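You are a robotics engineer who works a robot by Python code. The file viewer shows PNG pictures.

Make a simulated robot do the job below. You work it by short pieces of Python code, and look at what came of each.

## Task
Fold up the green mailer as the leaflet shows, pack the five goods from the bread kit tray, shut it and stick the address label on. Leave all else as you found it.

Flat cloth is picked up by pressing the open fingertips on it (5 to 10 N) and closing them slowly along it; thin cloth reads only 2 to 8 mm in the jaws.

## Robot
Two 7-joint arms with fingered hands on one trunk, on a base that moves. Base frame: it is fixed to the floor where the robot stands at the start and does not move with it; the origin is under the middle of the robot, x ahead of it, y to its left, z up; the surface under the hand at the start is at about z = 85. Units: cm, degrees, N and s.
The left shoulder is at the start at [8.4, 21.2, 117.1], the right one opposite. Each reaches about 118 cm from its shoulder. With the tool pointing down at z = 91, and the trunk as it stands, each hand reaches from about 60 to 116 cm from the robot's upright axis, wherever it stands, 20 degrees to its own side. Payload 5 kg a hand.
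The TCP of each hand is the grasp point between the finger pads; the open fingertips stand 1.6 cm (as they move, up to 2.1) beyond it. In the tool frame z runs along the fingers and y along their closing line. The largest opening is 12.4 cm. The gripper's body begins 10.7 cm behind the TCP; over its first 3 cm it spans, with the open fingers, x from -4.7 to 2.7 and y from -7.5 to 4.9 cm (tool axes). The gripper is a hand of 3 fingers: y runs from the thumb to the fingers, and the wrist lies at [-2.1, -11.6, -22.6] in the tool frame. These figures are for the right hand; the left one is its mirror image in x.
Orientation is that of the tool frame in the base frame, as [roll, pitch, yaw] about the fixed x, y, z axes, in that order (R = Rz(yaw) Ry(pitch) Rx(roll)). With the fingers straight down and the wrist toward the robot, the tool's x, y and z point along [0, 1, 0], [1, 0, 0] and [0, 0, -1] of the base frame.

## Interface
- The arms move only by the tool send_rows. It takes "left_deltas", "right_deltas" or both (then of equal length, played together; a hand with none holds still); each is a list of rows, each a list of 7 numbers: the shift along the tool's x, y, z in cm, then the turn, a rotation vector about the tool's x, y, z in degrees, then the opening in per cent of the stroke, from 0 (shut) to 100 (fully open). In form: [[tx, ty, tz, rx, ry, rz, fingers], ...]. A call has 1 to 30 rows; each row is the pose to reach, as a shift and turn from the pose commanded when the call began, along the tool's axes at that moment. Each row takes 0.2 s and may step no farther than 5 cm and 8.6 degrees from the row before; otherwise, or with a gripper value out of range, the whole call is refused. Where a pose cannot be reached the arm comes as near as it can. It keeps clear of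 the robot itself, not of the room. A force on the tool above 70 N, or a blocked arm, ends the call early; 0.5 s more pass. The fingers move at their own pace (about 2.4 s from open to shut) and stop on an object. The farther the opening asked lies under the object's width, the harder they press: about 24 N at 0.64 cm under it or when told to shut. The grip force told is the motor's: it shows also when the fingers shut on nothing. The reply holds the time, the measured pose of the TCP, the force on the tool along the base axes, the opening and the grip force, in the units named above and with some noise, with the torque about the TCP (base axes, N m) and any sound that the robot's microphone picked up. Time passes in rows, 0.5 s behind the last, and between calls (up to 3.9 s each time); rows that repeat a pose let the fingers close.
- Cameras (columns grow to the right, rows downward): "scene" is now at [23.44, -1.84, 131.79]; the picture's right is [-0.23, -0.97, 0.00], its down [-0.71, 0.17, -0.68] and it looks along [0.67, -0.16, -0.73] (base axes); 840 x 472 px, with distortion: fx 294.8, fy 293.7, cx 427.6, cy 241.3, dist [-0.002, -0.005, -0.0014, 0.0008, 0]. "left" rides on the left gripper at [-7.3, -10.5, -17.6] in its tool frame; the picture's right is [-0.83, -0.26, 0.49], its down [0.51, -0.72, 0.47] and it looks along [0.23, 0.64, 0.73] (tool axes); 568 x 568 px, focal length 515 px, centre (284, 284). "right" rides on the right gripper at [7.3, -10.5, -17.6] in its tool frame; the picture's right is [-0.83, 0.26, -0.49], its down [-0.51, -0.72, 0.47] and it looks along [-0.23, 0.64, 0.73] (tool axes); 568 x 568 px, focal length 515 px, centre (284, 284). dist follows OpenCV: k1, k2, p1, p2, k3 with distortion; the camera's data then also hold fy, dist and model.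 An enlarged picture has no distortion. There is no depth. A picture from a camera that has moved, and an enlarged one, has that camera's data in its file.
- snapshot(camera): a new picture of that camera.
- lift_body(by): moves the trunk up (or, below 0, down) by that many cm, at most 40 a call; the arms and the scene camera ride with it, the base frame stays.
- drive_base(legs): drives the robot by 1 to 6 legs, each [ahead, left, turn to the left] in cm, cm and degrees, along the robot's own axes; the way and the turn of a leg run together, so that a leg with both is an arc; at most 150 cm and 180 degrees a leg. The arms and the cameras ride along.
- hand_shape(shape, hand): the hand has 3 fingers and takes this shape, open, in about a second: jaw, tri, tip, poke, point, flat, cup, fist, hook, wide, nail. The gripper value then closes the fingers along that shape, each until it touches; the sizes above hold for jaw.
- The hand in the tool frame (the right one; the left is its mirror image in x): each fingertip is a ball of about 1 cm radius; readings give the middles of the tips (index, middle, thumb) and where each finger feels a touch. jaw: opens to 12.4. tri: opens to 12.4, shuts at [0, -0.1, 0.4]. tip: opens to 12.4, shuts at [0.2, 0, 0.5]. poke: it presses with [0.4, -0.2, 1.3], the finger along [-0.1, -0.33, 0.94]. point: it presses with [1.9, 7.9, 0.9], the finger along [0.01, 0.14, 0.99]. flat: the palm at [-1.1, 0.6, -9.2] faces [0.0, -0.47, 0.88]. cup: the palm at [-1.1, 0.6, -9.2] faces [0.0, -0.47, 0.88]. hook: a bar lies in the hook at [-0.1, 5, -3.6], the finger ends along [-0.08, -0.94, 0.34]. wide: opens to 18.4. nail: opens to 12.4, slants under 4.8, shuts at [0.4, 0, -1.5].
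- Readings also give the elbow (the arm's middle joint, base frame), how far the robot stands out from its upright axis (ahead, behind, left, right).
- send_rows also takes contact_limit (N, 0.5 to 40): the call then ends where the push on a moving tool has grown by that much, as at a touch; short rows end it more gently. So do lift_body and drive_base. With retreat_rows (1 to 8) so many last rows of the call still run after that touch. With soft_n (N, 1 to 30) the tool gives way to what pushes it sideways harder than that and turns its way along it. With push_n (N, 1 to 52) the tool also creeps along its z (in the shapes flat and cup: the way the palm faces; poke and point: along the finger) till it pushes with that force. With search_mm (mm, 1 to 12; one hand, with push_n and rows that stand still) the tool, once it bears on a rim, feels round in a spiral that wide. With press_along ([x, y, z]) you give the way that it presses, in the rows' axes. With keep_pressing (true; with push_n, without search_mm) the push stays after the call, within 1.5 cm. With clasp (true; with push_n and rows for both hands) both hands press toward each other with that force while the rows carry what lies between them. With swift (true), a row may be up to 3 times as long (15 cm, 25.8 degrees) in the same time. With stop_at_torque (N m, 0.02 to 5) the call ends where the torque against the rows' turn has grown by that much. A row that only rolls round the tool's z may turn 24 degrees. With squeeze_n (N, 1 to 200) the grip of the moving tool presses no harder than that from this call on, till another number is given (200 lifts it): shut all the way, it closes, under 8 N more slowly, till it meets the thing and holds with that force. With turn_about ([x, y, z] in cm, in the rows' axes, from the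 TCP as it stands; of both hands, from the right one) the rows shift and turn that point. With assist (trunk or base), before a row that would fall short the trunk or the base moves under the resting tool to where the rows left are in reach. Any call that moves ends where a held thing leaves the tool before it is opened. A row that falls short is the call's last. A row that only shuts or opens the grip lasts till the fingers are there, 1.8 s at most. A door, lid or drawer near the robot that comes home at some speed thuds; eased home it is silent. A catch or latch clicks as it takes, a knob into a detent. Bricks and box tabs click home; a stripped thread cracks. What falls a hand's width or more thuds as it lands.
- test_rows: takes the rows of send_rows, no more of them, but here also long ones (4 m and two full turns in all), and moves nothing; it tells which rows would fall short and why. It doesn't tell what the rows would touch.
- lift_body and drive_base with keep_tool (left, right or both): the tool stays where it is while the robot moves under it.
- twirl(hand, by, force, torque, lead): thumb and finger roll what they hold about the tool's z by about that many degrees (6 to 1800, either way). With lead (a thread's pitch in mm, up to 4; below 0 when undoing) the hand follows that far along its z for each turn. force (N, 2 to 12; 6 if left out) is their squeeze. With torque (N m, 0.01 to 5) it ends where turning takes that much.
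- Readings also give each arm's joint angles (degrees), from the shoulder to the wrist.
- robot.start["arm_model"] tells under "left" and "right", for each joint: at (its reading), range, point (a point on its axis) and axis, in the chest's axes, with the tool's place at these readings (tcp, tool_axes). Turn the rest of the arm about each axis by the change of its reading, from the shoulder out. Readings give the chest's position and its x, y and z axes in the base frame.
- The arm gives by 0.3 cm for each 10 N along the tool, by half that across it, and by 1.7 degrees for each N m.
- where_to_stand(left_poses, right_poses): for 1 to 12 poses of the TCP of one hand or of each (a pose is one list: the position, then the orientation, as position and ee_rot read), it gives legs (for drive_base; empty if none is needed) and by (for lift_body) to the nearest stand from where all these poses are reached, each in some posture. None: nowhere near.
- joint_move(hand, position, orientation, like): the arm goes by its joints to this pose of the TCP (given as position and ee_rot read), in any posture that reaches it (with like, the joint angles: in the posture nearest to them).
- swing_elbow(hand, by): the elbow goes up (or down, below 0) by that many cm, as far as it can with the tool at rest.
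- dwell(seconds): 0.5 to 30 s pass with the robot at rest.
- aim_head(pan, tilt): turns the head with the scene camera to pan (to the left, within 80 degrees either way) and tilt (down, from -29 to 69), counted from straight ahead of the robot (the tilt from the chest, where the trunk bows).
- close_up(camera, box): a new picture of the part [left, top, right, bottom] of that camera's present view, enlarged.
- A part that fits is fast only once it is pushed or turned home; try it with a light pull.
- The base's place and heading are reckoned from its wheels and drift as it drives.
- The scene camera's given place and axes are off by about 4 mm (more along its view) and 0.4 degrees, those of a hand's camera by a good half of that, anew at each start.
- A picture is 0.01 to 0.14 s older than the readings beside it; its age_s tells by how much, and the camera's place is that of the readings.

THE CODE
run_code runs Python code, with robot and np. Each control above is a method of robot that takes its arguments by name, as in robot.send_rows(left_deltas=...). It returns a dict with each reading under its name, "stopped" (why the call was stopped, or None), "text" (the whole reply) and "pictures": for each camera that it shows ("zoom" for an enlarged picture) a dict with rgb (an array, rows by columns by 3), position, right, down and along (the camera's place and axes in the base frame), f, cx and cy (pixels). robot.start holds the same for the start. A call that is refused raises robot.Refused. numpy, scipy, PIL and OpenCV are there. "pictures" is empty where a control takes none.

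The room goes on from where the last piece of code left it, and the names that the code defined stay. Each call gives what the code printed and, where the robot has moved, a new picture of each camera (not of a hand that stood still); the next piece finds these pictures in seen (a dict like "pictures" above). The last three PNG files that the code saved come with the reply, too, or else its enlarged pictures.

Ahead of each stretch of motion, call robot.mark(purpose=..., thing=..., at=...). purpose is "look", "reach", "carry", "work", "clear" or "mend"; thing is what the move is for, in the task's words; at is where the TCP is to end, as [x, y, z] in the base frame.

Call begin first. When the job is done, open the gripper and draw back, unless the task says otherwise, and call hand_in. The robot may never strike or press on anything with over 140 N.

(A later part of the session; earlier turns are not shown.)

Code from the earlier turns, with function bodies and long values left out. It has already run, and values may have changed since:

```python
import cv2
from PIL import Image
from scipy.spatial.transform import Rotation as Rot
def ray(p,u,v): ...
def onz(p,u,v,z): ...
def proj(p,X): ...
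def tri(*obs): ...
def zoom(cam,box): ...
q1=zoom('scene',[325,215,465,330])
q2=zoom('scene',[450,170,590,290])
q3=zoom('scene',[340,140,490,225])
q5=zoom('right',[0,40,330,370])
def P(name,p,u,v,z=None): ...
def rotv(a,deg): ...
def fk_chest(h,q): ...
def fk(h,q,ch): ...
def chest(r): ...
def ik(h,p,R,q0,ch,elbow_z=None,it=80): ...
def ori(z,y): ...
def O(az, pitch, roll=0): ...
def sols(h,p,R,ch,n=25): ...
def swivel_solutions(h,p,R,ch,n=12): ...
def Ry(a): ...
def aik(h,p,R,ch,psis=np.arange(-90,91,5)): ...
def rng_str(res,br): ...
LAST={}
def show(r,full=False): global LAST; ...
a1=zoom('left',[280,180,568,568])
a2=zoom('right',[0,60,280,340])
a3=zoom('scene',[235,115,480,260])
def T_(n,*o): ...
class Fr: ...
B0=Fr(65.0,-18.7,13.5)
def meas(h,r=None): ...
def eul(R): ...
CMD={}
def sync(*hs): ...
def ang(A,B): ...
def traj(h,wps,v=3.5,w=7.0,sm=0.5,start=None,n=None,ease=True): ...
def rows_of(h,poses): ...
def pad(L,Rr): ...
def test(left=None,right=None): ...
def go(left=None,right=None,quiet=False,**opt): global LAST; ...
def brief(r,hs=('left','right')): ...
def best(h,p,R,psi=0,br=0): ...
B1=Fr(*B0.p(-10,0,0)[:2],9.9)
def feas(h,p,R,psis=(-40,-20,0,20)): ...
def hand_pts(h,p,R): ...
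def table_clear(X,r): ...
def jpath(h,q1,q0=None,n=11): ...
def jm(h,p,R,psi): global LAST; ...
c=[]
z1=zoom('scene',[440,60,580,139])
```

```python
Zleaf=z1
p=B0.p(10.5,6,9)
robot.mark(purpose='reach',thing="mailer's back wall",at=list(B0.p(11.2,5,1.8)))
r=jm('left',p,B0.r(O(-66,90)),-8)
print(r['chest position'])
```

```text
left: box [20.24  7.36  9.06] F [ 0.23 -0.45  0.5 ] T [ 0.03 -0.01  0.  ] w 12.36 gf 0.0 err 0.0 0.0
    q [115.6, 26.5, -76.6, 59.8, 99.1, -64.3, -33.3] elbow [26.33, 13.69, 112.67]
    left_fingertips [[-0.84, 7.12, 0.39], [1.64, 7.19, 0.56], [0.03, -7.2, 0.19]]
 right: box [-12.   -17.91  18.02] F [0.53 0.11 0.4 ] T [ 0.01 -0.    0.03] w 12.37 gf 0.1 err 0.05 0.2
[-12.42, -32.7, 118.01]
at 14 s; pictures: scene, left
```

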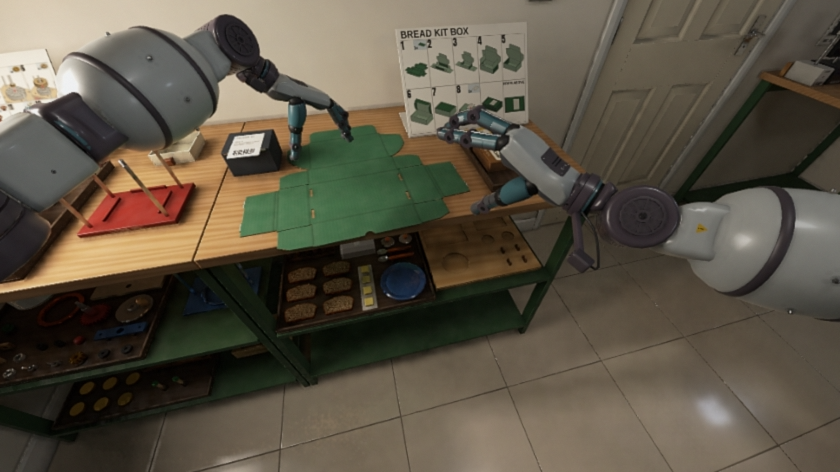

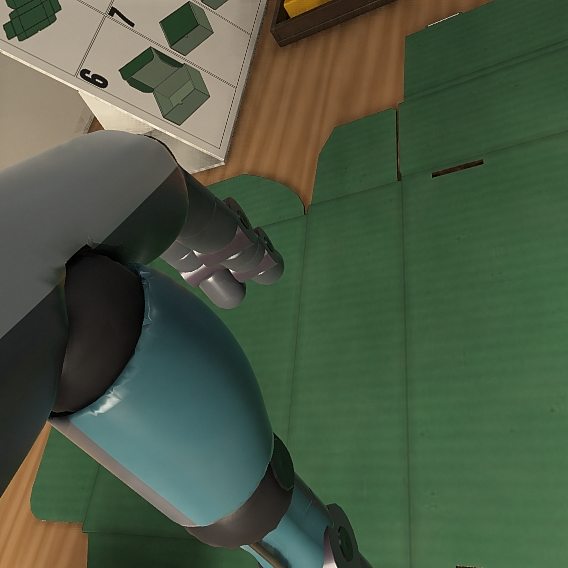

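```python
RL=B0.r(O(-70,90))
L=traj('left',[(B0.p(11.3,5,3.0),RL,4)])
Rr=traj('right',[(B1.p(-21,-6,2),B1.r(O(25,15)),100)],n=len(L))
if test(L,Rr):
    robot.mark(purpose='reach',thing="mailer's back wall",at=list(B0.p(11.3,5,1.7)))
    go(L,Rr)
    L=[(B0.p(11.3,5,h),RL,4) for h in (2.6,2.3,2.0,1.8,1.6,1.4,1.2,1.0)]
    r=go(L,contact_limit=4)
```

```text
TEST 14 rows: every row is in reach
left fingertips at the last pose, as now bent (base frame): [[77.8, -17.7, 88.1], [80.0, -16.4, 88.0], [70.7, -5.3, 88.2]]
right fingertips at the last pose, as now bent (base frame): [[37.0, -28.6, 94.1], [38.6, -30.6, 94.2], [34.4, -31.5, 80.4]]
  * left joints allow a turn about the tool's z of: [30.0, -170.0]
  * right joints allow a turn about the tool's z of: [100.0, -70.0]
 left: box [20.8   6.38  2.86] F [ 0.25  0.87 -0.3 ] T [ 0.01 -0.02 -0.02] w 0.91 gf 16.2 err 0.21 0.1
    q [111.7, 23.4, -76.1, 54.1, 100.4, -63.3, -41.7] elbow [27.6, 11.35, 109.68]
    left_fingertips [[-0.77, 0.9, 0.4], [1.53, 1.15, 0.34], [0.03, -0.95, 0.23]]
 right: box [-20.84  -6.1    1.89] F [ 0.81 -0.04  0.  ] T [ 0.01  0.02 -0.02] w 12.37 gf 0.0 err 0.22 0.2
    q [39.6, 54.3, -58.9, 133.5, -91.5, -48.0, 116.0] elbow [4.74, -88.75, 87.34]
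    right_fingertips [[0.97, 7.06, 0.38], [-1.52, 7.2, 0.5], [0.0, -7.22, 0.22]]
STOPPED: stopped in row 8 (left hand): the force on the tool changed by as much as was asked; the commanded pose now lies on the row's line, as far along as the tool got
  * left joints allow a turn about the tool's z of: [30.0, -160.0]
  * stopped in row 8 (left hand): the force on the tool changed by as much as was asked; the commanded pose now lies on the row's line, as far along as the tool got
 left: box [21.    6.13  1.41] F [-0.03 -0.2   0.8 ] T [ 0.01 -0.    0.02] w 0.47 gf 0.1 err 0.0 0.0
    q [111.4, 23.3, -77.4, 53.8, 101.2, -62.0, -42.2] elbow [27.57, 11.21, 109.38]
    left_fingertips [[-0.79, 1.16, 0.48], [1.51, 1.13, 0.45], [0.0, -1.3, 0.41]]
    left_touch [None, None, [-0.38, -1.76, 1.66]]
 right: box [-20.84  -6.1    1.92] F [-1.23  0.52 -0.6 ] T [-0.02  0.   -0.01] w 12.37 gf 0.0 err 0.21 0.3
at 19 s; pictures: scene, right, left
```

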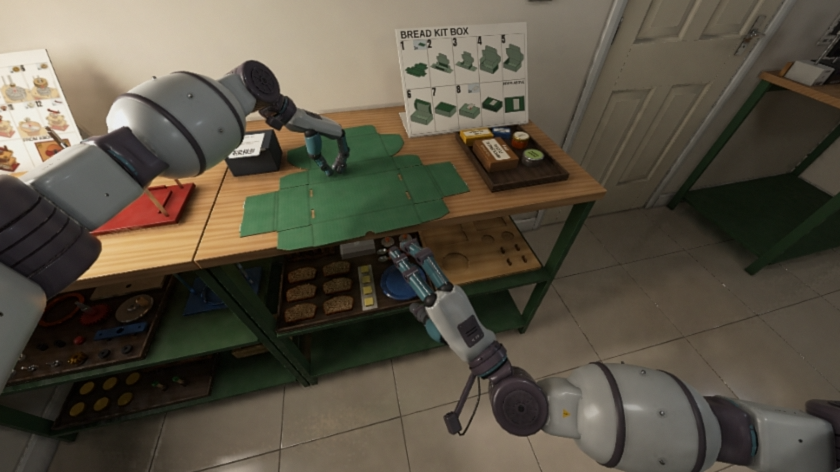

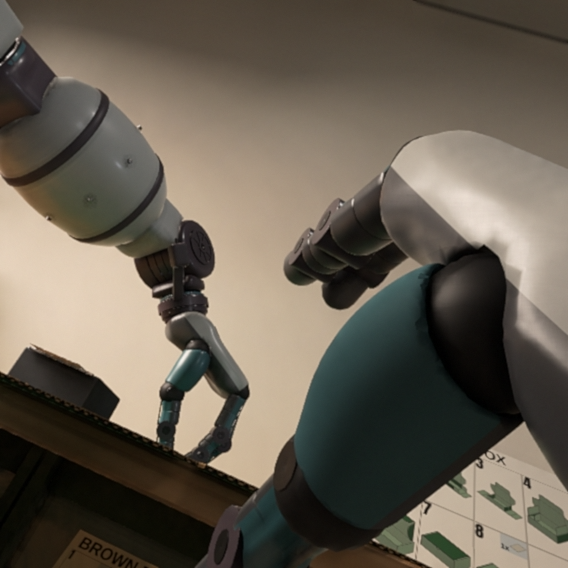

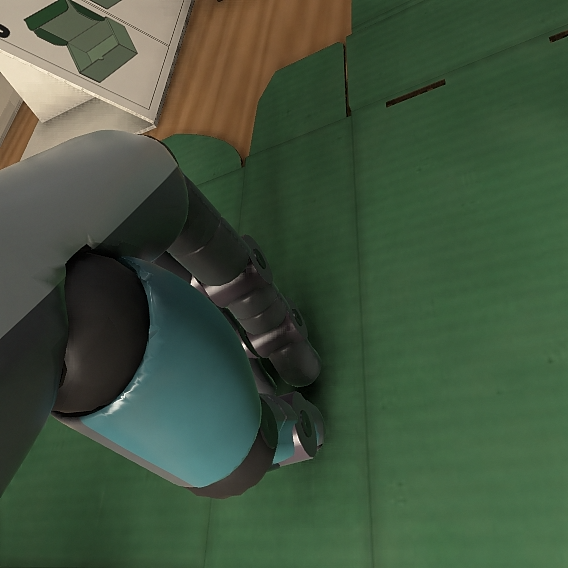

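```python
ZT=85.0
B0=Fr(65.3,-18.7,13.5); B1=Fr(*B0.p(-10,0,0)[:2],9.9); BX=B1
p,R=CMD['left']; loc=B0.inv(p); print(loc)
pe=B1.p(loc); Re=B1.R@B0.R.T@R
L=[(p,R,4)]*3+traj('left',[(pe,Re,4)],v=1.2,sm=0.8)
robot.mark(purpose='work',thing='green mailer',at=list(pe))
r=go(L,push_n=8,keep_pressing=True)
```

```text
[11.05  4.86  1.91]
  * left joints allow a turn about the tool's z of: [130.0, -200.0]
 left: box [11.01  5.    1.94] F [ 3.24 -0.06  6.6 ] T [ 0.01  0.02 -0.04] w 0.63 gf 0.2 err 0.0 0.0
    q [108.5, 33.0, -77.1, 76.9, 96.3, -60.0, -31.5] elbow [22.69, 18.33, 108.13]
    left_still pressing with 8
    left_fingertips [[-0.95, 1.19, 0.47], [1.51, 1.13, 0.45], [-0.19, -1.38, 0.26]]
    left_touch [[-1.44, 1.22, 1.54], None, [-0.6, -1.86, 1.7]]
 right: box [-21.16  -6.06   2.44] F [-0.28  0.15 -0.3 ] T [-0.01 -0.01 -0.02] w 12.37 gf 0.0 err 0.18 0.3
at 22 s; pictures: scene, left
```

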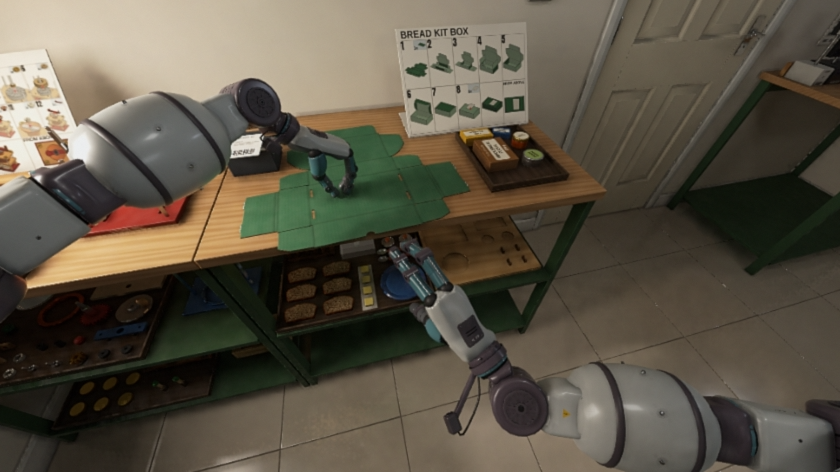

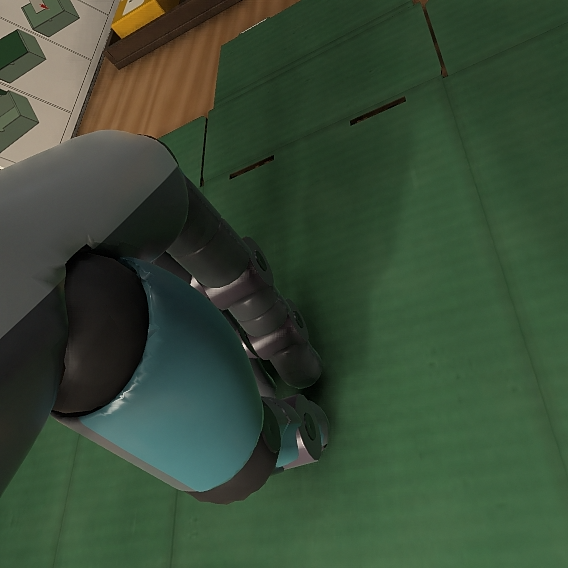

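```python
BX=B0
b1=zoom('right',[0,340,280,568])
b2=zoom('scene',[265,205,405,284])
b3=zoom('scene',[270,110,400,215])
```

```text
at 22 s; pictures: 054_zoom.png, 055_zoom.png, 056_zoom.png
```

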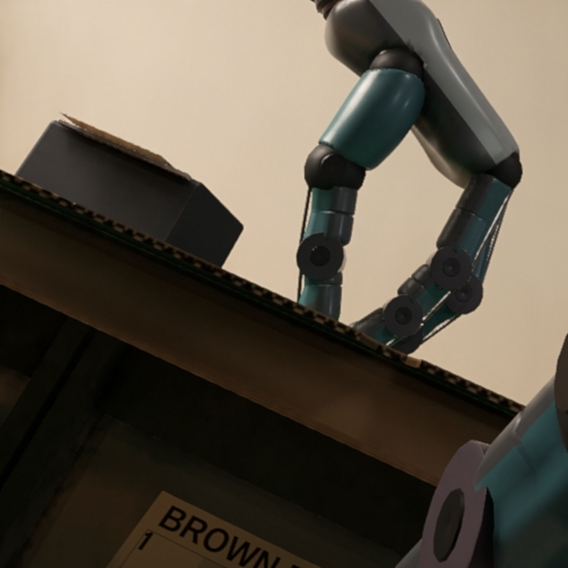

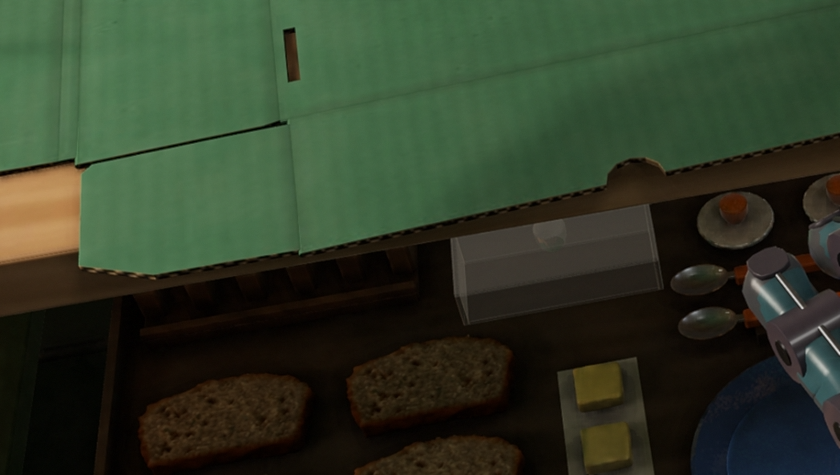

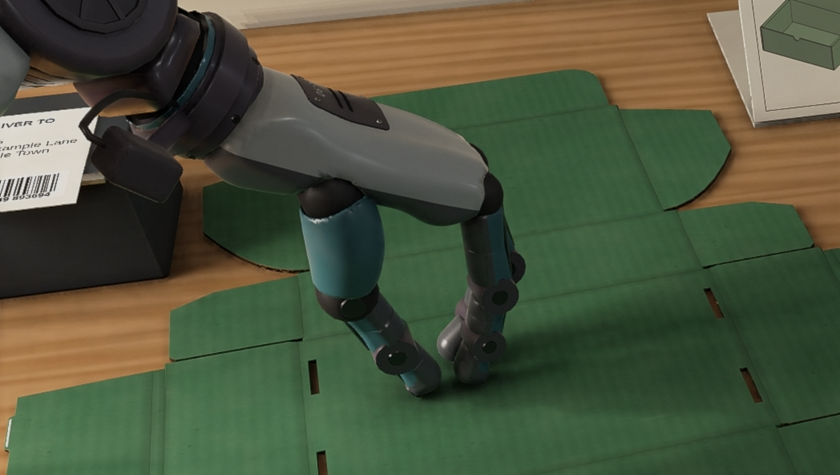

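```python
import os,glob
print(sorted(os.listdir('.'))[:80])
im=Image.open(sorted(glob.glob('*left*.png'))[-1]); print(im.info)
```

```text
['.link', '.mark', '.new', '.shown', 'now.json', 'pics', 'printed.txt']
Traceback (most recent call last):
  File "code28", line 4, in <module>
    im=Image.open(sorted(glob.glob('*left*.png'))[-1]); print(im.info)
                  ~~~~~~~~~~~~~~~~~~~~~~~~~~~~~~~^^^^
IndexError: list index out of range
at 22 s; pictures: none, as the robot has not moved
```

```python
fs=sorted(os.listdir('pics')); print(fs)
im=Image.open('pics/'+[f for f in fs if 'left' in f][-1]); print(im.info)
```

```text
['000_left.json', '000_left.png', '000_right.json', '000_right.png', '000_scene.json', '000_scene.png', '001_left.json', '001_left.png', '001_right.json', '001_right.png', '001_scene.json', '001_scene.png', '002_zoom.json', '002_zoom.png', '003_zoom.json', '003_zoom.png', '004_zoom.json', '004_zoom.png', '005_zoom.json', '005_zoom.png', '006_zoom.json', '006_zoom.png', '007_zoom.json', '007_zoom.png', '008_zoom.json', '008_zoom.png', '009_zoom.json', '009_zoom.png', '010_zoom.json', '010_zoom.png', '011_zoom.json', '011_zoom.png', '012_zoom.json', '012_zoom.png', '013_zoom.json', '013_zoom.png', '014_zoom.json', '014_zoom.png', '015_zoom.json', '015_zoom.png', '017_left.json', '017_left.png', '017_right.json', '017_right.png', '017_scene.json', '017_scene.png', '019_left.json', '019_left.png', '019_right.json', '019_right.png', '019_scene.json', '019_scene.png', '020_zoom.json', '020_zoom.png', '021_zoom.json', '021_zoom.png', '022_zoom.json', '022_zoom.png', '023_zoom.json', '023_zoom.png', '024_zoom.json', '024_zoom.png', '025_zoom.json', '025_zoom.png', '027_left.json', '027_left.png', '027_right.json', '027_right.png', '027_scene.json', '027_scene.png',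 '036_left.json', '036_left.png', '036_right.json', '036_right.png', '036_scene.json', '036_scene.png', '042_left.json', '042_left.png', '042_right.json', '042_right.png', '042_scene.json', '042_scene.png', '043_zoom.json', '043_zoom.png', '044_zoom.json', '044_zoom.png', '045_zoom.json', '045_zoom.png', '047_left.json', '047_left.png', '047_right.json', '047_right.png', '047_scene.json', '047_scene.png', '051_left.json', '051_left.png', '051_right.json', '051_right.png', '051_scene.json', '051_scene.png', '053_left.json', '053_left.png', '053_right.json', '053_right.png', '053_scene.json', '053_scene.png', '054_zoom.json', '054_zoom.png', '055_zoom.json', '055_zoom.png', '056_zoom.json', '056_zoom.png']
{}
at 22 s; pictures: none, as the robot has not moved
```

```python
import json
def load(n):
    d=json.load(open(f'pics/{n}.json')); p={k:(np.array(v) if isinstance(v,list) else v) for k,v in d.items()}
    p['rgb']=np.array(Image.open(f'pics/{n}.png').convert('RGB')); return p
print(json.load(open('pics/047_left.json')))
SL={'BL':(4.05,11.3),'FL':(-4.05,11.3),'BR':(4.05,-11.3),'FR':(-4.05,-11.3)}
def blobs(p):
    a=p['rgb'].astype(float); g=(a[...,1]-a[...,0])/(a[...,1]+a[...,0]+10)
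    m=((cv2.GaussianBlur(g,(0,0),0.7)<0.13)|(a.sum(2)<0.35*np.median(a.sum(2)))).astype(np.uint8)
    n,lab,st,cen=cv2.connectedComponentsWithStats(m)
    return [(cen[i]+0.5,st[i,4]) for i in range(1,n) if 25<st[i,4]<2500]
views=[('008_zoom','scene',0),('009_zoom','scene',0),('003_zoom','scene',0),('011_zoom','right',0),('023_zoom','left',1),('019_left','left',1),('024_zoom','right',1),('025_zoom','scene',1),('056_zoom','scene',1),('047_left','left',1),('051_left','left',1),('053_left','left',1)]
OBS=[]
for n,cam,ep in views:
    p=load(n); bl=blobs(p)
    for k,(u,v) in SL.items():
        X=B0.p(u,v,0.25); e=proj(p,X)
        if not(15<e[0]<p['rgb'].shape[1]-15 and 5<e[1]<p['rgb'].shape[0]-8): continue
        c=min(bl,key=lambda b:np.linalg.norm(b[0]-e)); loc=B0.inv(onz(p,*c[0],85.25))
        if np.hypot(loc[0]-u,loc[1]-v)<1.3: OBS.append((n,cam,ep,p,k,c[0])); print(n,k,np.round(c[0],1),c[1],loc)
```

```text
{'position': [61.72, -6.52, 112.15], 'right': [-0.8167, -0.2971, -0.4946], 'down': [-0.0358, 0.8817, -0.4705], 'along': [0.5758, -0.3666, -0.7307], 'f': 514.7, 'cx': 284.0, 'cy': 284.0, 'age_s': 0.03}
008_zoom BL [463.4 113.5] 517 [ 4.09 10.93  0.25]
008_zoom FL [533.9 226.5] 673 [-4.29 10.9   0.25]
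009_zoom FL [ 36.6 395. ] 628 [-4.3  10.9   0.25]
009_zoom BR [318.7 159.8] 371 [  4.15 -12.39   0.25]
009_zoom FR [406.  246.2] 468 [ -4.2  -12.43   0.25]
003_zoom BL [297.6 254.4] 172 [ 4.   10.94  0.25]
003_zoom FL [336.1 316. ] 228 [-4.32 10.9   0.25]
003_zoom BR [497.4 181.8] 139 [  4.11 -12.4    0.25]
003_zoom FR [547.3 231.1] 186 [ -4.24 -12.45   0.25]
011_zoom BR [328.2 287.4] 779 [  3.5  -12.28   0.25]
023_zoom BL [414.8 147.3] 618 [ 4.1  11.42  0.25]
023_zoom FL [515.4 270.7] 953 [-4.25 11.39  0.25]
019_left BL [463.3 280.5] 315 [ 4.11 11.42  0.25]
019_left FL [532.2 365.1] 471 [-4.26 11.4   0.25]
024_zoom BR [181.1 190.6] 600 [  3.96 -11.52   0.25]
024_zoom FR [100.9 303.1] 850 [ -4.36 -11.58   0.25]
025_zoom BL [270.1 256.9] 184 [ 4.46 11.92  0.25]
025_zoom FL [275.8 324.4] 229 [-3.92 11.84  0.25]
025_zoom BR [559.1 204.3] 175 [  4.62 -11.47   0.25]
025_zoom FR [585.4 263.2] 233 [ -3.72 -11.55   0.25]
056_zoom BL [314.3 377.8] 295 [ 4.32 11.87  0.25]
056_zoom BR [713.9 304. ] 319 [  4.6  -11.5    0.25]
056_zoom FR [751.5 385.8] 406 [ -3.78 -11.63   0.25]
047_left BR [457.8 168. ] 387 [  4.26 -11.76   0.25]
051_left BR [416.   92.9] 478 [  4.28 -11.75   0.25]
053_left BR [252. 167.] 318 [  4.28 -11.87   0.25]
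053_left FR [378.1 110.5] 443 [ -4.17 -11.94   0.25]
at 22 s; pictures: none, as the robot has not moved
```

```python
from scipy.optimize import least_squares
EX=[('q1','scene',0,q1,'Lif',(151,176)),('q1','scene',0,q1,'Lin',(238,409)),('q2','scene',0,q2,'Rif',(483,63)),('q2','scene',0,q2,'Rin',(648,194)),
('q3','scene',0,q3,'lidL',(152,214)),('q3','scene',0,q3,'lidR',(557,102)),('q5','right',0,q5,'lidL',(27,95)),('q5','right',0,q5,'lidR',(384,249)),
('a1','left',1,a1,'Lif',(155,258)),('a1','left',1,a1,'Lin',(258,497)),('a2','right',1,a2,'Rif',(474,301)),('a2','right',1,a2,'Rin',(394,507)),
('a3','scene',1,a3,'Lif',(57,269)),('a3','scene',1,a3,'Lin',(37,400)),('a3','scene',1,a3,'Rif',(722,153)),('a3','scene',1,a3,'Rin',(786,247)),('a3','scene',1,a3,'lidL',(262,94)),('a3','scene',1,a3,'lidR',(492,60))]
def corr(p,e):
    q=dict(p); C=np.array([p['right'],p['down'],p['along']]).T
    q['position']=p['position']+C@e[:3]; C2=C@Rot.from_rotvec(np.radians(e[3:6])).as_matrix()
    q['right'],q['down'],q['along']=C2.T; return q
def corr_any(p,cam,e,ref):
    # zoom pictures may be turned against the camera: apply the error in the camera's own axes
    return corr(p,e)
print([np.round(load(n)['along'],3) for n in ('025_zoom','055_zoom','019_scene')])
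def model(x):
    su,sv,iu,iv,lu,lv=x[24:30]
    return {'BL':(su,sv),'FL':(-su,sv),'BR':(su,-sv),'FR':(-su,-sv),'Lif':(iu,iv),'Lin':(-iu,iv),'Rif':(iu,-iv),'Rin':(-iu,-iv),'lidL':(lu,lv),'lidR':(lu,-lv)}
CI={'scene':0,'left':6,'right':12}
def resid(x):
    M=model(x); r=[]
    for n,cam,ep,p,k,uv in OBS+EX:
        F=Fr(*x[18+3*ep:21+3*ep]); X=onz(corr(p,x[CI[cam]:CI[cam]+6]),uv[0],uv[1],85.25)
        r+=list((F.inv(X)[:2]-M[k])/0.08)
    r+=list(x[:6]/[.25,.25,.5,.25,.25,.25])+list(x[6:18]/0.16)+list((x[18:21]-x[21:24])/[.6,.6,.6])
    return np.array(r)
x0=np.r_[np.zeros(18),65.3,-18.7,13.5,65.3,-18.7,13.5,4.2,11.5,7.3,27.1,30.5,11.2]
s=least_squares(resid,x0); print(s.x[:18].reshape(3,6),s.x[18:],np.sqrt(np.mean(s.fun[:-21]**2))*0.08)
CAL={c:s.x[i:i+6] for c,i in CI.items()}
```

```text
[array([ 0.68, -0.05, -0.73]), array([ 0.68, -0.05, -0.73]), array([ 0.68, -0.05, -0.73])]
[[ 0.01  0.04  0.13 -0.08  0.24  0.02]
 [-0.02  0.01  0.06 -0.09 -0.01 -0.17]
 [ 0.17 -0.07  0.14  0.01  0.12  0.15]] [ 65.18 -19.64  13.62  65.4  -18.85  13.88   4.15  11.63   7.27  27.27  30.52  11.2 ] 0.06991159012290485
at 22 s; pictures: none, as the robot has not moved
```

```python
def zoom(cam,box): return corr(robot.close_up(camera=cam,box=[int(b) for b in box])['pictures']['zoom'],CAL[cam])
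def snap(cam): return corr(robot.snapshot(camera=cam)['pictures'][cam],CAL[cam])
B0=Fr(65.4,-18.85,13.88); BX=B0; B0s=Fr(65.18,-19.64,13.62)
def M_(n,p,cam,u,v,F=None,z=85.25):
    X=(F or B0).inv(onz(corr(p,CAL[cam]) if cam else p,u,v,z)); print(n,X[:2]); return X
for n,u,v in [('FL crease',287,122),('front edge L',299,251),('front edge',606,185),('front edge',665,171),('front edge',838,134),('ear tip',158,275),('ear tip',79,265),('ear',81,175),('ear',92,166),('side',76,163),('notch',635,158)]: M_(n,b2,'scene',u,v)
for u,v in [(0,264),(78,253)]: M_('table',b2,'scene',u,v,z=85)
for u,v in [(20,457),(150,437),(720,338),(839,321)]: M_('table',a3,'scene',u,v,z=85)
for u,v in [(400,563),(470,533)]: M_('tableL',a1,'left',u,v,z=85)
for u,v in [(3,507),(130,566)]: M_('tableR',a2,'right',u,v,z=85)
for n,u,v in [('BL',369,103),('BLside',371,110),('outer far',258,178),('inner far0',257,185),('strip2',272,172),('outer near',408,431),('strip near',403,425),('inner near0',390,430),('FL',556,345),('ear',263,171),('ear',226,117),('ear',251,81),('backtop',313,33),('tab',164,285),('tab',177,320)]: M_(n,a1,'left',u,v)
for n,u,v in [('backtop L',254,405),('lid L0',268,398),('lid R0',713,256),('backtop R',729,255),('lid L1',152,214),('lid R1',557,102),('dustL',43,285),('dustL',80,354),('dustL',180,398),('dustL',156,222),('dustR',688,99),('dustR',748,152),('tuckL',160,210),('tuckR',546,102),('tuck tipL',160,131),('tuck tipR',460,54)]: M_(n,q3,'scene',u,v,B0s)
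# left hand shape from the side view
pL,RL_=meas('left'); bb=corr(b1,CAL['right'])
def on_tool_x(p,u,v,x,pose):
    d=ray(p,u,v); n=pose[1][:,0]; t=((pose[0]+n*x-p['position'])@n)/(d@n); return pose[1].T@(p['position']+d*t-pose[0])
for n,u,v,x in [('th IP',320,257,-1.3),('th MCP',332,168,-.8),('th CMC',398,68,-.8),('ix DIP',402,316,-2),('ix PIP',450,268,-2),('ix MCP',500,170,-1.5),('mid PIP',464,295,.5),('palm low',465,186,0),('palm in',415,128,0),('back',480,80,0)]: print(n,on_tool_x(bb,u,v,x,(pL,RL_)))
```

```text
FL crease [-8.22 11.96]
front edge L [-15.17  11.91]
front edge [-15.24   1.  ]
front edge [-15.18  -1.21]
front edge [-15.23  -7.81]
ear tip [-14.84  16.67]
ear tip [-13.5   19.31]
ear [-8.83 19.34]
ear [-8.46 18.97]
side [-8.11 19.53]
notch [-14.17  -0.27]
table [-12.34  22.06]
table [-12.62  19.45]
table [-12.08  27.94]
table [-12.8  20.1]
table [-15.19 -18.63]
table [-16.13 -27.6 ]
tableL [-12.14  22.7 ]
tableL [-12.36  19.54]
tableR [-14.84 -12.93]
tableR [-15.01 -18.1 ]
BL [ 8.16 12.02]
BLside [ 7.68 12.18]
outer far [ 8.09 19.59]
inner far0 [ 7.71 19.85]
strip2 [ 7.89 18.72]
outer near [-7.9  19.58]
strip near [-7.58 19.63]
inner near0 [-7.49 20.25]
FL [-7.82 12.26]
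ear [ 8.31 19.13]
ear [13.37 19.37]
ear [14.67 16.84]
backtop [15.01 12.01]
tab [ 5.45 27.45]
tab [ 3.06 27.54]
backtop L [15.28 11.94]
lid L0 [15.43 11.23]
lid R0 [ 15.42 -11.25]
backtop R [ 15.15 -11.96]
lid L1 [30.58 11.22]
lid R1 [ 30.62 -11.17]
dustL [27.48 17.55]
dustL [21.91 17.53]
dustL [17.13 14.6 ]
dustL [29.86 11.27]
dustR [ 27.76 -17.5 ]
dustR [ 22.09 -17.57]
tuckL [30.72 10.77]
tuckR [ 30.88 -10.65]
tuck tipL [37.39  8.44]
tuck tipR [37.32 -8.77]
th IP [-1.3  -2.67 -1.68]
th MCP [-0.8  -4.14 -5.82]
th CMC [ -0.8   -3.55 -12.  ]
ix DIP [-2.    2.05 -0.81]
ix PIP [-2.   3.2 -3.8]
ix MCP [-1.5   3.54 -9.47]
mid PIP [ 0.5   4.91 -3.33]
palm low [-0.    2.47 -8.25]
palm in [-0.   -1.26 -9.78]
back [ -0.     0.74 -13.83]
at 22 s; pictures: none, as the robot has not moved
```

```python
B1=Fr(*B0.p(-10,0,0)[:2],10.05)
def Rp(pit,yaw=25): return O(0,pit)@rotv([0,1,0],yaw)
def thumb_tcp(X,R,g):  # TCP that puts the thumb ball at X
    return np.array(X)-R@np.array([0,-(1.05+6.15*g/100),0.3])
R15=B0.r(Rp(12)); RL=B0.r(O(-70,90))
sync('left')
pl=B0.inv(CMD['left'][0])
L=traj('left',[(B0.p(pl[0]+1,pl[1]+.3,3.6),None,4),(B0.p(10.6,8.2,3.8),RL,4),(B0.p(11.7,8.5,2.3),RL,4)],v=2.2)
Rr=traj('right',[(thumb_tcp(B0.p(-18,4.0,-1.9),R15,50),R15,50),(thumb_tcp(B0.p(-15.6,4.6,-1.6),R15,50),R15,50,1.2)],v=2.6)
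def arc_pt(F,th,rad=19.7,v=4.0): 
    t=np.radians(th); return F.p(8.1-rad*np.cos(t),v,0.15+rad*np.sin(t))
lift=[(arc_pt(B0,th),B0.r(Rp(th+8)),0) for th in (20,30,40,52)]
down=[(B1.p(-8.1-3.5*np.cos(np.radians(60)),4,3.2),B1.r(Rp(70)),0),(B1.p(-7,4,3.4),B1.r(Rp(125)),0)]
ok=test(L,Rr)
test(right=Rr[::2]+traj('right',lift+down,start=Rr[-1])[::2])
if ok:
    robot.mark(purpose='reach',thing="mailer's front wall",at=list(Rr[-1][0]))
    go(L,Rr,quiet=True)
    r=go([CMD['left']+(4,)]*4,push_n=10,keep_pressing=True)
```

```text
TEST 11 rows: every row is in reach
left fingertips at the last pose, as now bent (base frame): [[74.5, -9.2, 86.3], [76.5, -8.0, 86.3], [73.8, -6.7, 86.5]]
right fingertips at the last pose, as now bent (base frame): [[51.1, -16.9, 94.4], [52.8, -18.8, 94.3], [48.7, -18.4, 80.4]]
TEST 20 rows: every row is in reach
right fingertips at the last pose, as now bent (base frame): [[53.9, -16.6, 84.3], [53.7, -18.9, 83.4], [42.4, -19.5, 92.3]]
  * left joints allow a turn about the tool's z of: [30.0, -170.0]
 left: box [11.43  8.55  1.91] F [-1.41  1.38  9.5 ] T [ 0.19  0.1  -0.01] w 0.46 gf 0.1 err 0.0 0.0
    q [110.0, 24.5, -74.1, 52.0, 100.4, -64.7, -45.4] elbow [26.97, 12.44, 108.92]
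    left_mean force [-1.45, 0.64, 7.21]
    left_still pressing with 10
    left_fingertips [[-0.93, 1.18, 0.5], [1.51, 1.13, 0.45], [0.1, -1.34, 0.43]]
    left_touch [None, None, [-0.45, -1.82, 1.59]]
 right: box [-15.15   4.44   2.57] F [-0.07  0.12  0.2 ] T [ 0.01 -0.    0.  ] w 6.24 gf 0.0 err 0.16 0.6
at 26 s; pictures: scene, right, left
```

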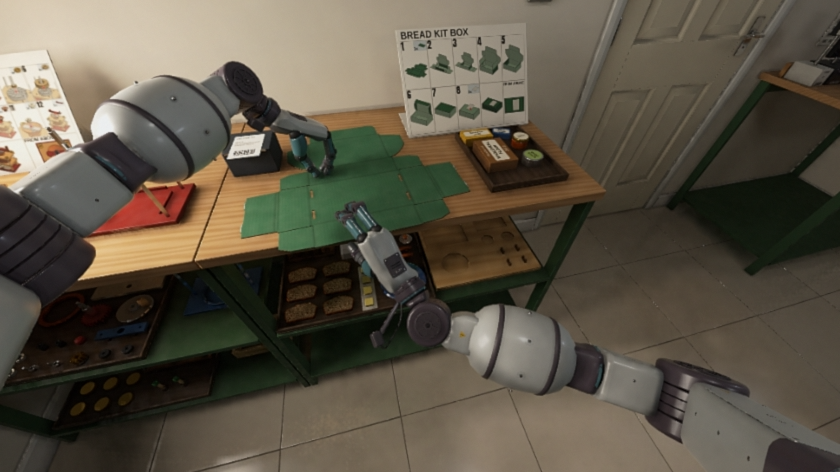

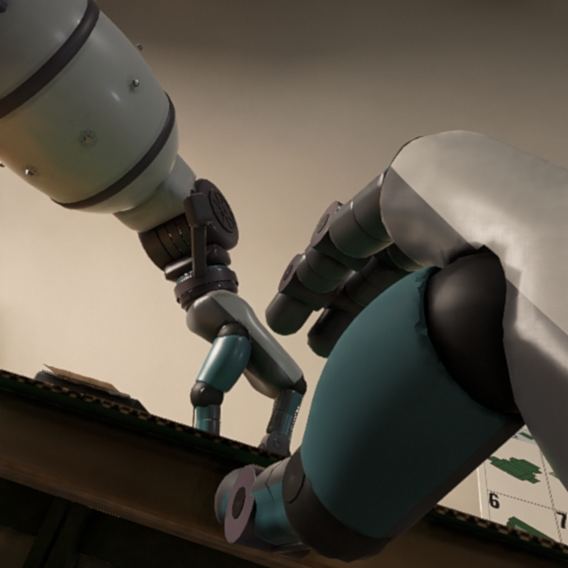

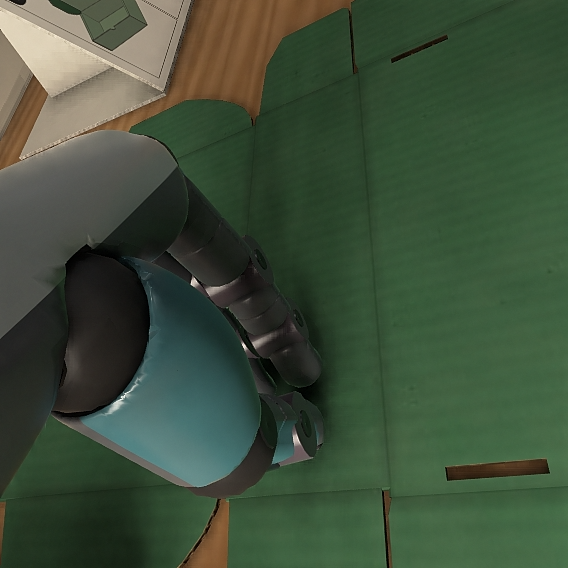

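```python
def tips(h,F=None,r=None):
    r=r or LAST; p,R=meas(h,r); return np.array([(F or BX).inv(p+R@np.array(t)) for t in r[h+'_fingertips']])
print(LAST['right_fingertips'],tips('right'))
th0=np.array(LAST['right_fingertips'][2])
tt=lambda X,R: np.array(X)-R@th0
sync('right')
Rr=traj('right',[(tt(B0.p(-15.0,4.6,-1.35),R15),R15,50),(tt(B0.p(-14.95,4.6,1.7),R15),R15,50),(tt(B0.p(-11.8,4.4,2.9),R15),B0.r(Rp(14)),50)],v=0.9,sm=0.4)
robot.mark(purpose='work',thing="mailer's front wall",at=list(Rr[-1][0]))
r=go(right=Rr,contact_limit=8)
print(tips('right'))
```

```text
[[0.79, 4.14, 0.47], [-1.58, 4.08, 0.41], [0.02, -4.24, 0.32]] [[-14.22   5.38   6.6 ]
 [-13.31   3.21   6.37]
 [-15.72   4.57  -1.64]]
  * right joints allow a turn about the tool's z of: [190.0, -290.0]
 left: box [11.47  8.56  1.96] F [-0.27  0.99 10.3 ] T [0.14 0.18 0.  ] w 0.25 gf 0.2 err 0.06 0.0
 right: box [-11.05   4.23   6.91] F [-1.07 -0.15 -2.1 ] T [0.   0.02 0.01] w 6.28 gf 0.0 err 0.25 0.4
    q [58.6, 33.8, -55.2, 113.5, -78.2, -35.1, 116.7] elbow [16.99, -73.99, 81.12]
    right_fingertips [[0.79, 4.14, 0.47], [-1.58, 4.08, 0.41], [0.01, -4.26, 0.43]]
    right_touch [None, None, [0.01, -3.29, 0.25]]
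[[ -9.95   5.12  10.91]
 [ -9.05   2.95  10.61]
 [-11.7    4.45   2.68]]
at 29 s; pictures: scene, right
```

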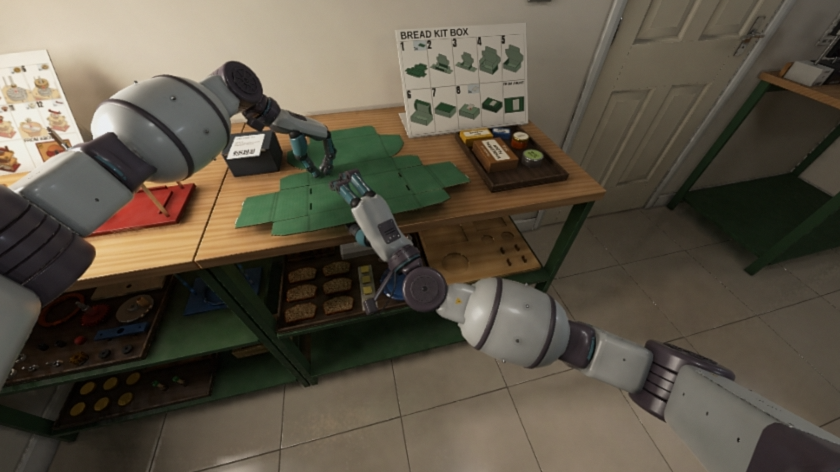

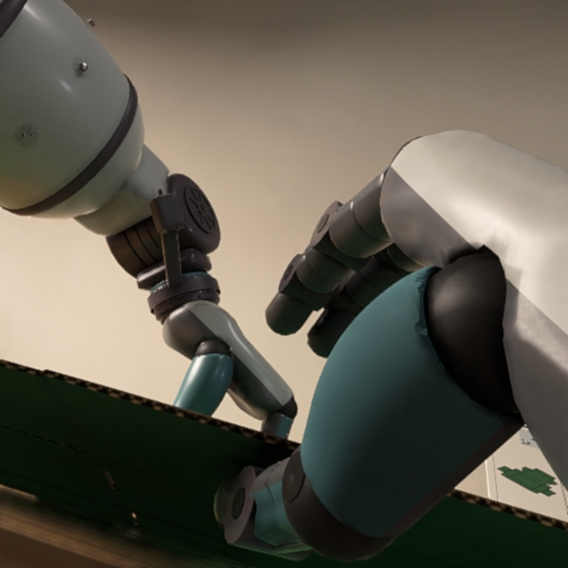

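```python
def H(R=np.eye(3),t=(0,0,0)):
    M=np.eye(4);M[:3,:3]=R;M[:3,3]=t;return M
def hinge(pt,axis,deg):
    R=rotv(axis,deg); pt=np.array(pt,float); return H(R,pt-R@pt)
ZM=0.13
FLAT={'base':[(-8.1,-12.15),(8.1,-12.15),(8.1,12.15),(-8.1,12.15)],
'front':[(-8.1,-11.95),(-15.2,-11.95),(-15.2,11.95),(-8.1,11.95)],
'back':[(8.1,-11.95),(15.25,-11.95),(15.25,11.95),(8.1,11.95)],
'lid':[(15.25,-11.2),(30.65,-11.2),(30.65,11.2),(15.25,11.2)],
'tuck':[(30.65,-10.7),(35.5,-10.7),(36.8,-10.1),(37.35,-8.7),(37.35,8.7),(36.8,10.1),(35.5,10.7),(30.65,10.7)]}
for s_,n in ((1,'L'),(-1,'R')):
    FLAT['F'+n]=[(-8.35,11.95*s_),(-8.35,18.95*s_),(-8.75,19.3*s_),(-13.45,19.3*s_),(-14.8,16.75*s_),(-14.8,11.95*s_)]
    FLAT['B'+n]=[(-u,v) for u,v in FLAT['F'+n]]
    FLAT['o'+n]=[(-8,12.15*s_),(-8,19.55*s_),(8,19.55*s_),(8,12.15*s_)]
    FLAT['s'+n]=[(-7.5,19.55*s_),(-7.5,20.2*s_),(7.5,20.2*s_),(7.5,19.55*s_)]
    FLAT['i'+n]=[(-7.5,20.2*s_),(-7.27,27.27*s_),(7.27,27.27*s_),(7.5,20.2*s_)]
    FLAT['d'+n]=[(15.5,11.2*s_),(15.9,12.8*s_),(17.1,14.6*s_),(22,17.55*s_),(27.6,17.55*s_),(29.9,11.2*s_)]
def frames(a,F):
    g=lambda k:a.get(k,0.); T={}
    T['base']=H(F.R,F.o)@hinge((8.1,0,ZM),(0,1,0),g('tilt'))
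    T['front']=T['base']@hinge((-8.1,0,ZM),(0,1,0),g('front'))
    T['back']=T['base']@hinge((8.1,0,ZM),(0,-1,0),g('back'))
    T['lid']=T['back']@hinge((15.25,0,ZM),(0,-1,0),g('lid'))
    T['tuck']=T['lid']@hinge((30.65,0,ZM),(0,-1,0),g('tuck'))
    for s_,n in ((1,'L'),(-1,'R')):
        T['F'+n]=T['front']@hinge((0,11.95*s_,ZM),(s_,0,0),g('F'+n))
        T['B'+n]=T['back']@hinge((0,11.95*s_,ZM),(s_,0,0),g('B'+n))
        T['o'+n]=T['base']@hinge((0,12.15*s_,ZM),(s_,0,0),g('o'+n))
        T['s'+n]=T['o'+n]@hinge((0,19.55*s_,ZM),(s_,0,0),g('i'+n)/2)
        T['i'+n]=T['s'+n]@hinge((0,20.2*s_,ZM),(s_,0,0),g('i'+n)/2)
        T['d'+n]=T['lid']@hinge((0,11.2*s_,ZM),(s_,0,0),g('d'+n))
    return T
def wp(T,k,u,v,w=ZM): return (T[k]@np.array([u,v,w,1]))[:3]
def overlay(p,a,F,name='ov.png',gain=1.3):
    im=np.clip(p['rgb']*gain,0,255).astype(np.uint8).copy(); T=frames(a,F)
    for k,poly in FLAT.items():
        W=[wp(T,k,u,v) for u,v in poly]
        if min((x-p['position'])@p['along'] for x in W)<2: continue
        pts=np.array([proj(p,x) for x in W]); cv2.polylines(im,[np.round((pts-0.5)*16).astype(np.int32)],True,(255,255,0),1,cv2.LINE_AA,4)
    Image.fromarray(im).save(name)
def fit(obs,a,F,free,freeF=False):
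    def un(x):
        aa=dict(a); aa.update(zip(free,x)); return aa,(Fr(*x[len(free):]) if freeF else F)
    def res(x):
        aa,FF=un(x); T=frames(aa,FF); r=[]
        for p,k,uv,px in obs:
            X=wp(T,k,*uv); r+=list(np.cross(X-p['position'],ray(p,*px)))
        return np.r_[r,0.002*(x-x0)]
    x0=np.array([a.get(k,0.) for k in free]+([F.o[0],F.o[1],F.yaw] if freeF else []),float)
    s=least_squares(res,x0); aa,FF=un(s.x)
    print({k:round(float(v),1) for k,v in aa.items()},FF,'res',np.round(np.linalg.norm(s.fun[:3*len(obs)].reshape(-1,3),axis=1),2)); return aa,FF
zz=zoom('scene',[225,115,485,262])
overlay(zz,{'tilt':10.5,'back':10.5},B0)
```

```text
at 29 s; pictures: ov.png
```

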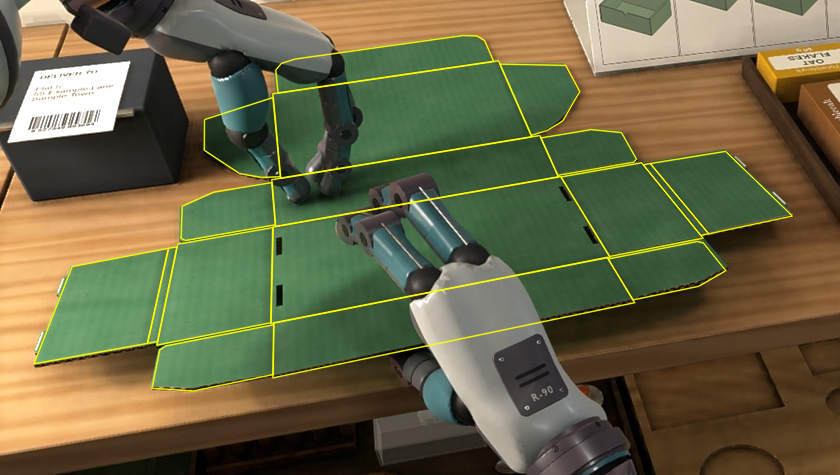

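```python
def pin(X,R): return np.array(X)-R@np.array([0,0,0.45])
def arcpose(th,g,lag=6):
    R=B0.r(Rp(th+lag)); return (pin(arc_pt(B0,th,19.7,4.3),R),R,g)
A=traj('right',[arcpose(20,0,2)],sm=0.3)
A=A+[A[-1]]
Bq=traj('right',[arcpose(th,0) for th in (26,32,38,44,50,55)],v=1.8,start=A[-1])
if test(right=A+Bq):
    robot.mark(purpose='work',thing="mailer's back wall",at=list(Bq[-1][0]))
    r=go(right=A+Bq+[Bq[-1]]*2)
    zz=zoom('scene',[215,75,495,262]); overlay(zz,{'tilt':55,'back':55},B0)
```

```text
TEST 19 rows: every row is in reach
right fingertips at the last pose, as now bent (base frame): [[64.8, -14.0, 103.4], [65.8, -15.9, 102.6], [58.1, -16.4, 99.2]]
  * right joints allow a turn about the tool's z of: [110.0, -50.0]
 left: box [11.6   8.46  1.86] F [1.36 0.08 9.1 ] T [ 0.03  0.08 -0.07] w 0.63 gf 0.1 err 0.19 0.5
 right: box [-3.1   3.84 16.73] F [-1.72  0.94  1.1 ] T [ 0.02 -0.04  0.02] w 0.63 gf 24.1 err 0.41 0.4
    q [97.3, 36.7, -64.8, 113.0, 23.5, -56.7, 77.0] elbow [33.91, -72.86, 101.74]
    right_mean force [-1.93, -0.32, -0.2]
    right_fingertips [[0.77, 1.08, 0.37], [-1.53, 1.12, 0.41], [0.19, -0.77, 0.15]]
    right_touch [[0.79, 0.33, 0.36], [-1.55, 0.36, 0.42], [0.24, 0.0, 0.18]]
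at 34 s; pictures: scene, right, left, ov.png
```

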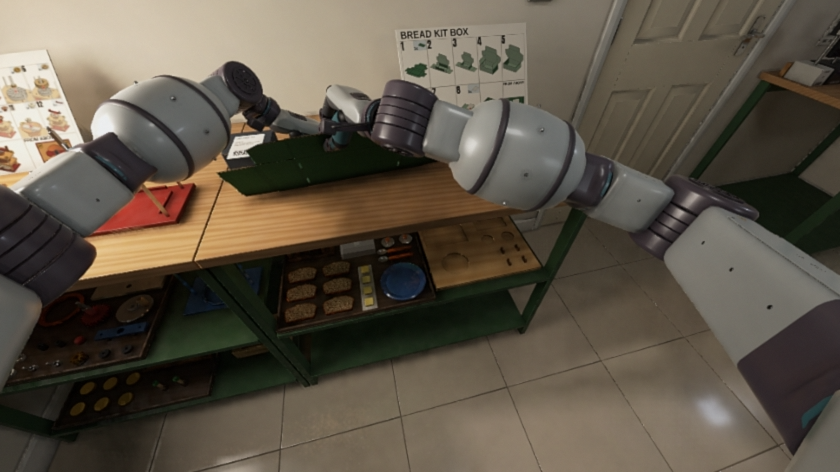

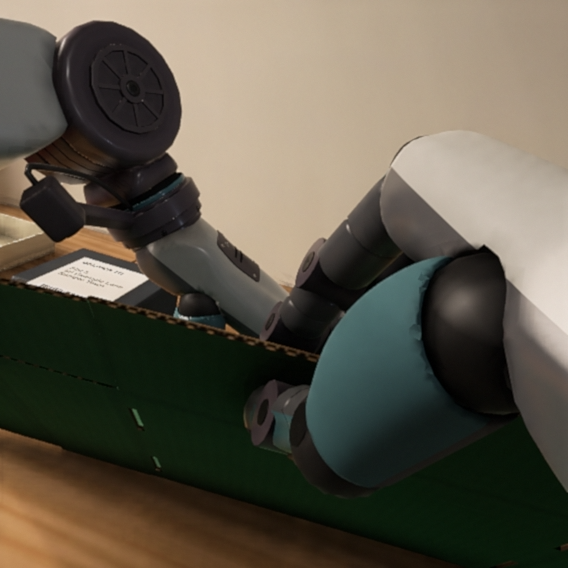

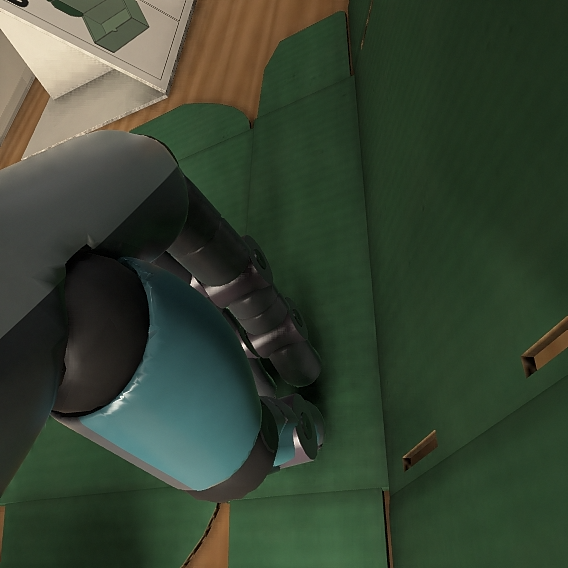

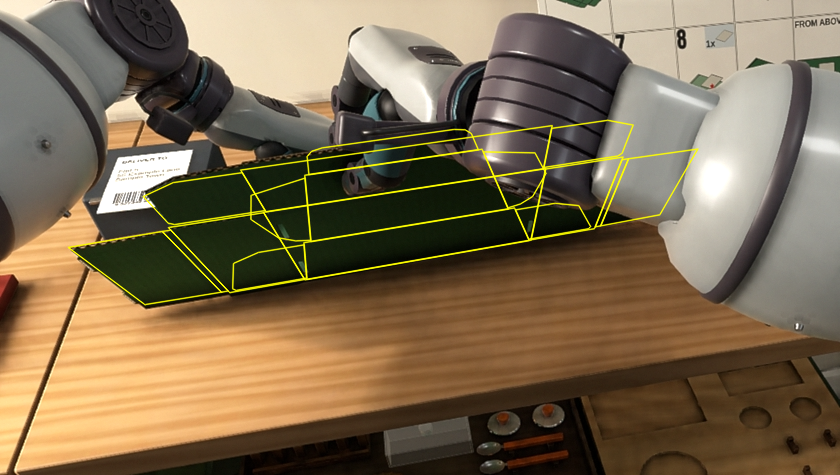

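```python
Bi=Fr(*B0.p(-3.8,0,0)[:2],12.5)
def down_pose(s):
    th=55*(1-s); pit=61+57*s; lag=6+24*min(1,s*3); ph=np.radians(pit-lag); t=np.radians(th)
    F=Fr(*B0.p(-3.8*s,0,0)[:2],B0.yaw+(12.5-B0.yaw)*s)
    X=F.p(8.1-16.2*np.cos(t)-3.5*np.cos(ph),4.3,0.15+16.2*np.sin(t)+3.5*np.sin(ph)); R=F.r(Rp(pit))
    return (pin(X,R),R,0)
sync('left')
L=traj('left',[(B0.p(12,9,9),None,10),(B0.p(13,10,20),B0.r(O(-50,85)),30),(B1.p(24,8,29.5),B1.r(O(-30,80)),50)],v=4.0)
Rr=[CMD['right']+(0,)]*3+traj('right',[down_pose(s) for s in np.linspace(0.1,1,10)],v=1.7,w=5)
Rr+= [Rr[-1]]*2
print([B0.inv(down_pose(s)[0]).round(1).tolist() for s in np.linspace(0,1,6)])
if test(L,Rr):
    robot.mark(purpose='work',thing="mailer's front wall",at=list(Rr[-1][0]))
    BX=Bi
    r=go(L,Rr)
    zz=zoom('scene',[215,75,495,262]); overlay(zz,{'front':88,'back':45},Bi)
```

```text
[[-3.4, 4.1, 16.6], [-6.6, 4.1, 14.6], [-9.1, 4.2, 12.2], [-10.6, 4.2, 9.8], [-11.5, 4.3, 7.0], [-11.7, 4.3, 4.0]]
TEST 19 rows: every row is in reach
left fingertips at the last pose, as now bent (base frame): [[78.8, -10.4, 113.6], [79.6, -8.3, 113.6], [76.7, -8.8, 113.4]]
right fingertips at the last pose, as now bent (base frame): [[54.0, -16.4, 88.4], [54.1, -18.5, 87.5], [52.7, -17.4, 89.2]]
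  * left joints allow a turn about the tool's z of: [60.0, -120.0]
  * right joints allow a turn about the tool's z of: [140.0, -150.0]
 left: box [17.98  6.72 28.91] F [0.25 0.66 0.  ] T [0.02 0.02 0.01] w 5.88 gf 0.1 err 0.61 0.6
    q [127.8, 28.8, -78.1, 67.1, 80.9, -59.8, 10.5] elbow [25.28, 15.41, 122.26]
    left_mean force [-0.2, -0.02, 0.07]
    left_fingertips [[-0.92, 4.03, 0.5], [1.65, 3.98, 0.49], [0.14, -4.22, 0.34]]
 right: box [-7.47  4.04  4.34] F [ 2.92  0.68 10.8 ] T [-0.05 -0.32  0.1 ] w 0.57 gf 24.3 err 0.65 0.6
    q [100.4, 30.7, -66.5, 95.8, 74.6, -80.3, 70.0] elbow [36.36, -68.12, 102.92]
    right_mean force [3.21, 1.28, 10.0]
    right_fingertips [[0.77, 0.79, 0.38], [-1.45, 1.26, 0.34], [0.26, -0.92, 0.15]]
    right_touch [[0.68, 0.17, 0.57], [-1.83, 0.79, 1.05], [0.28, -0.2, 0.01]]
at 38 s; pictures: scene, right, left, ov.png
```

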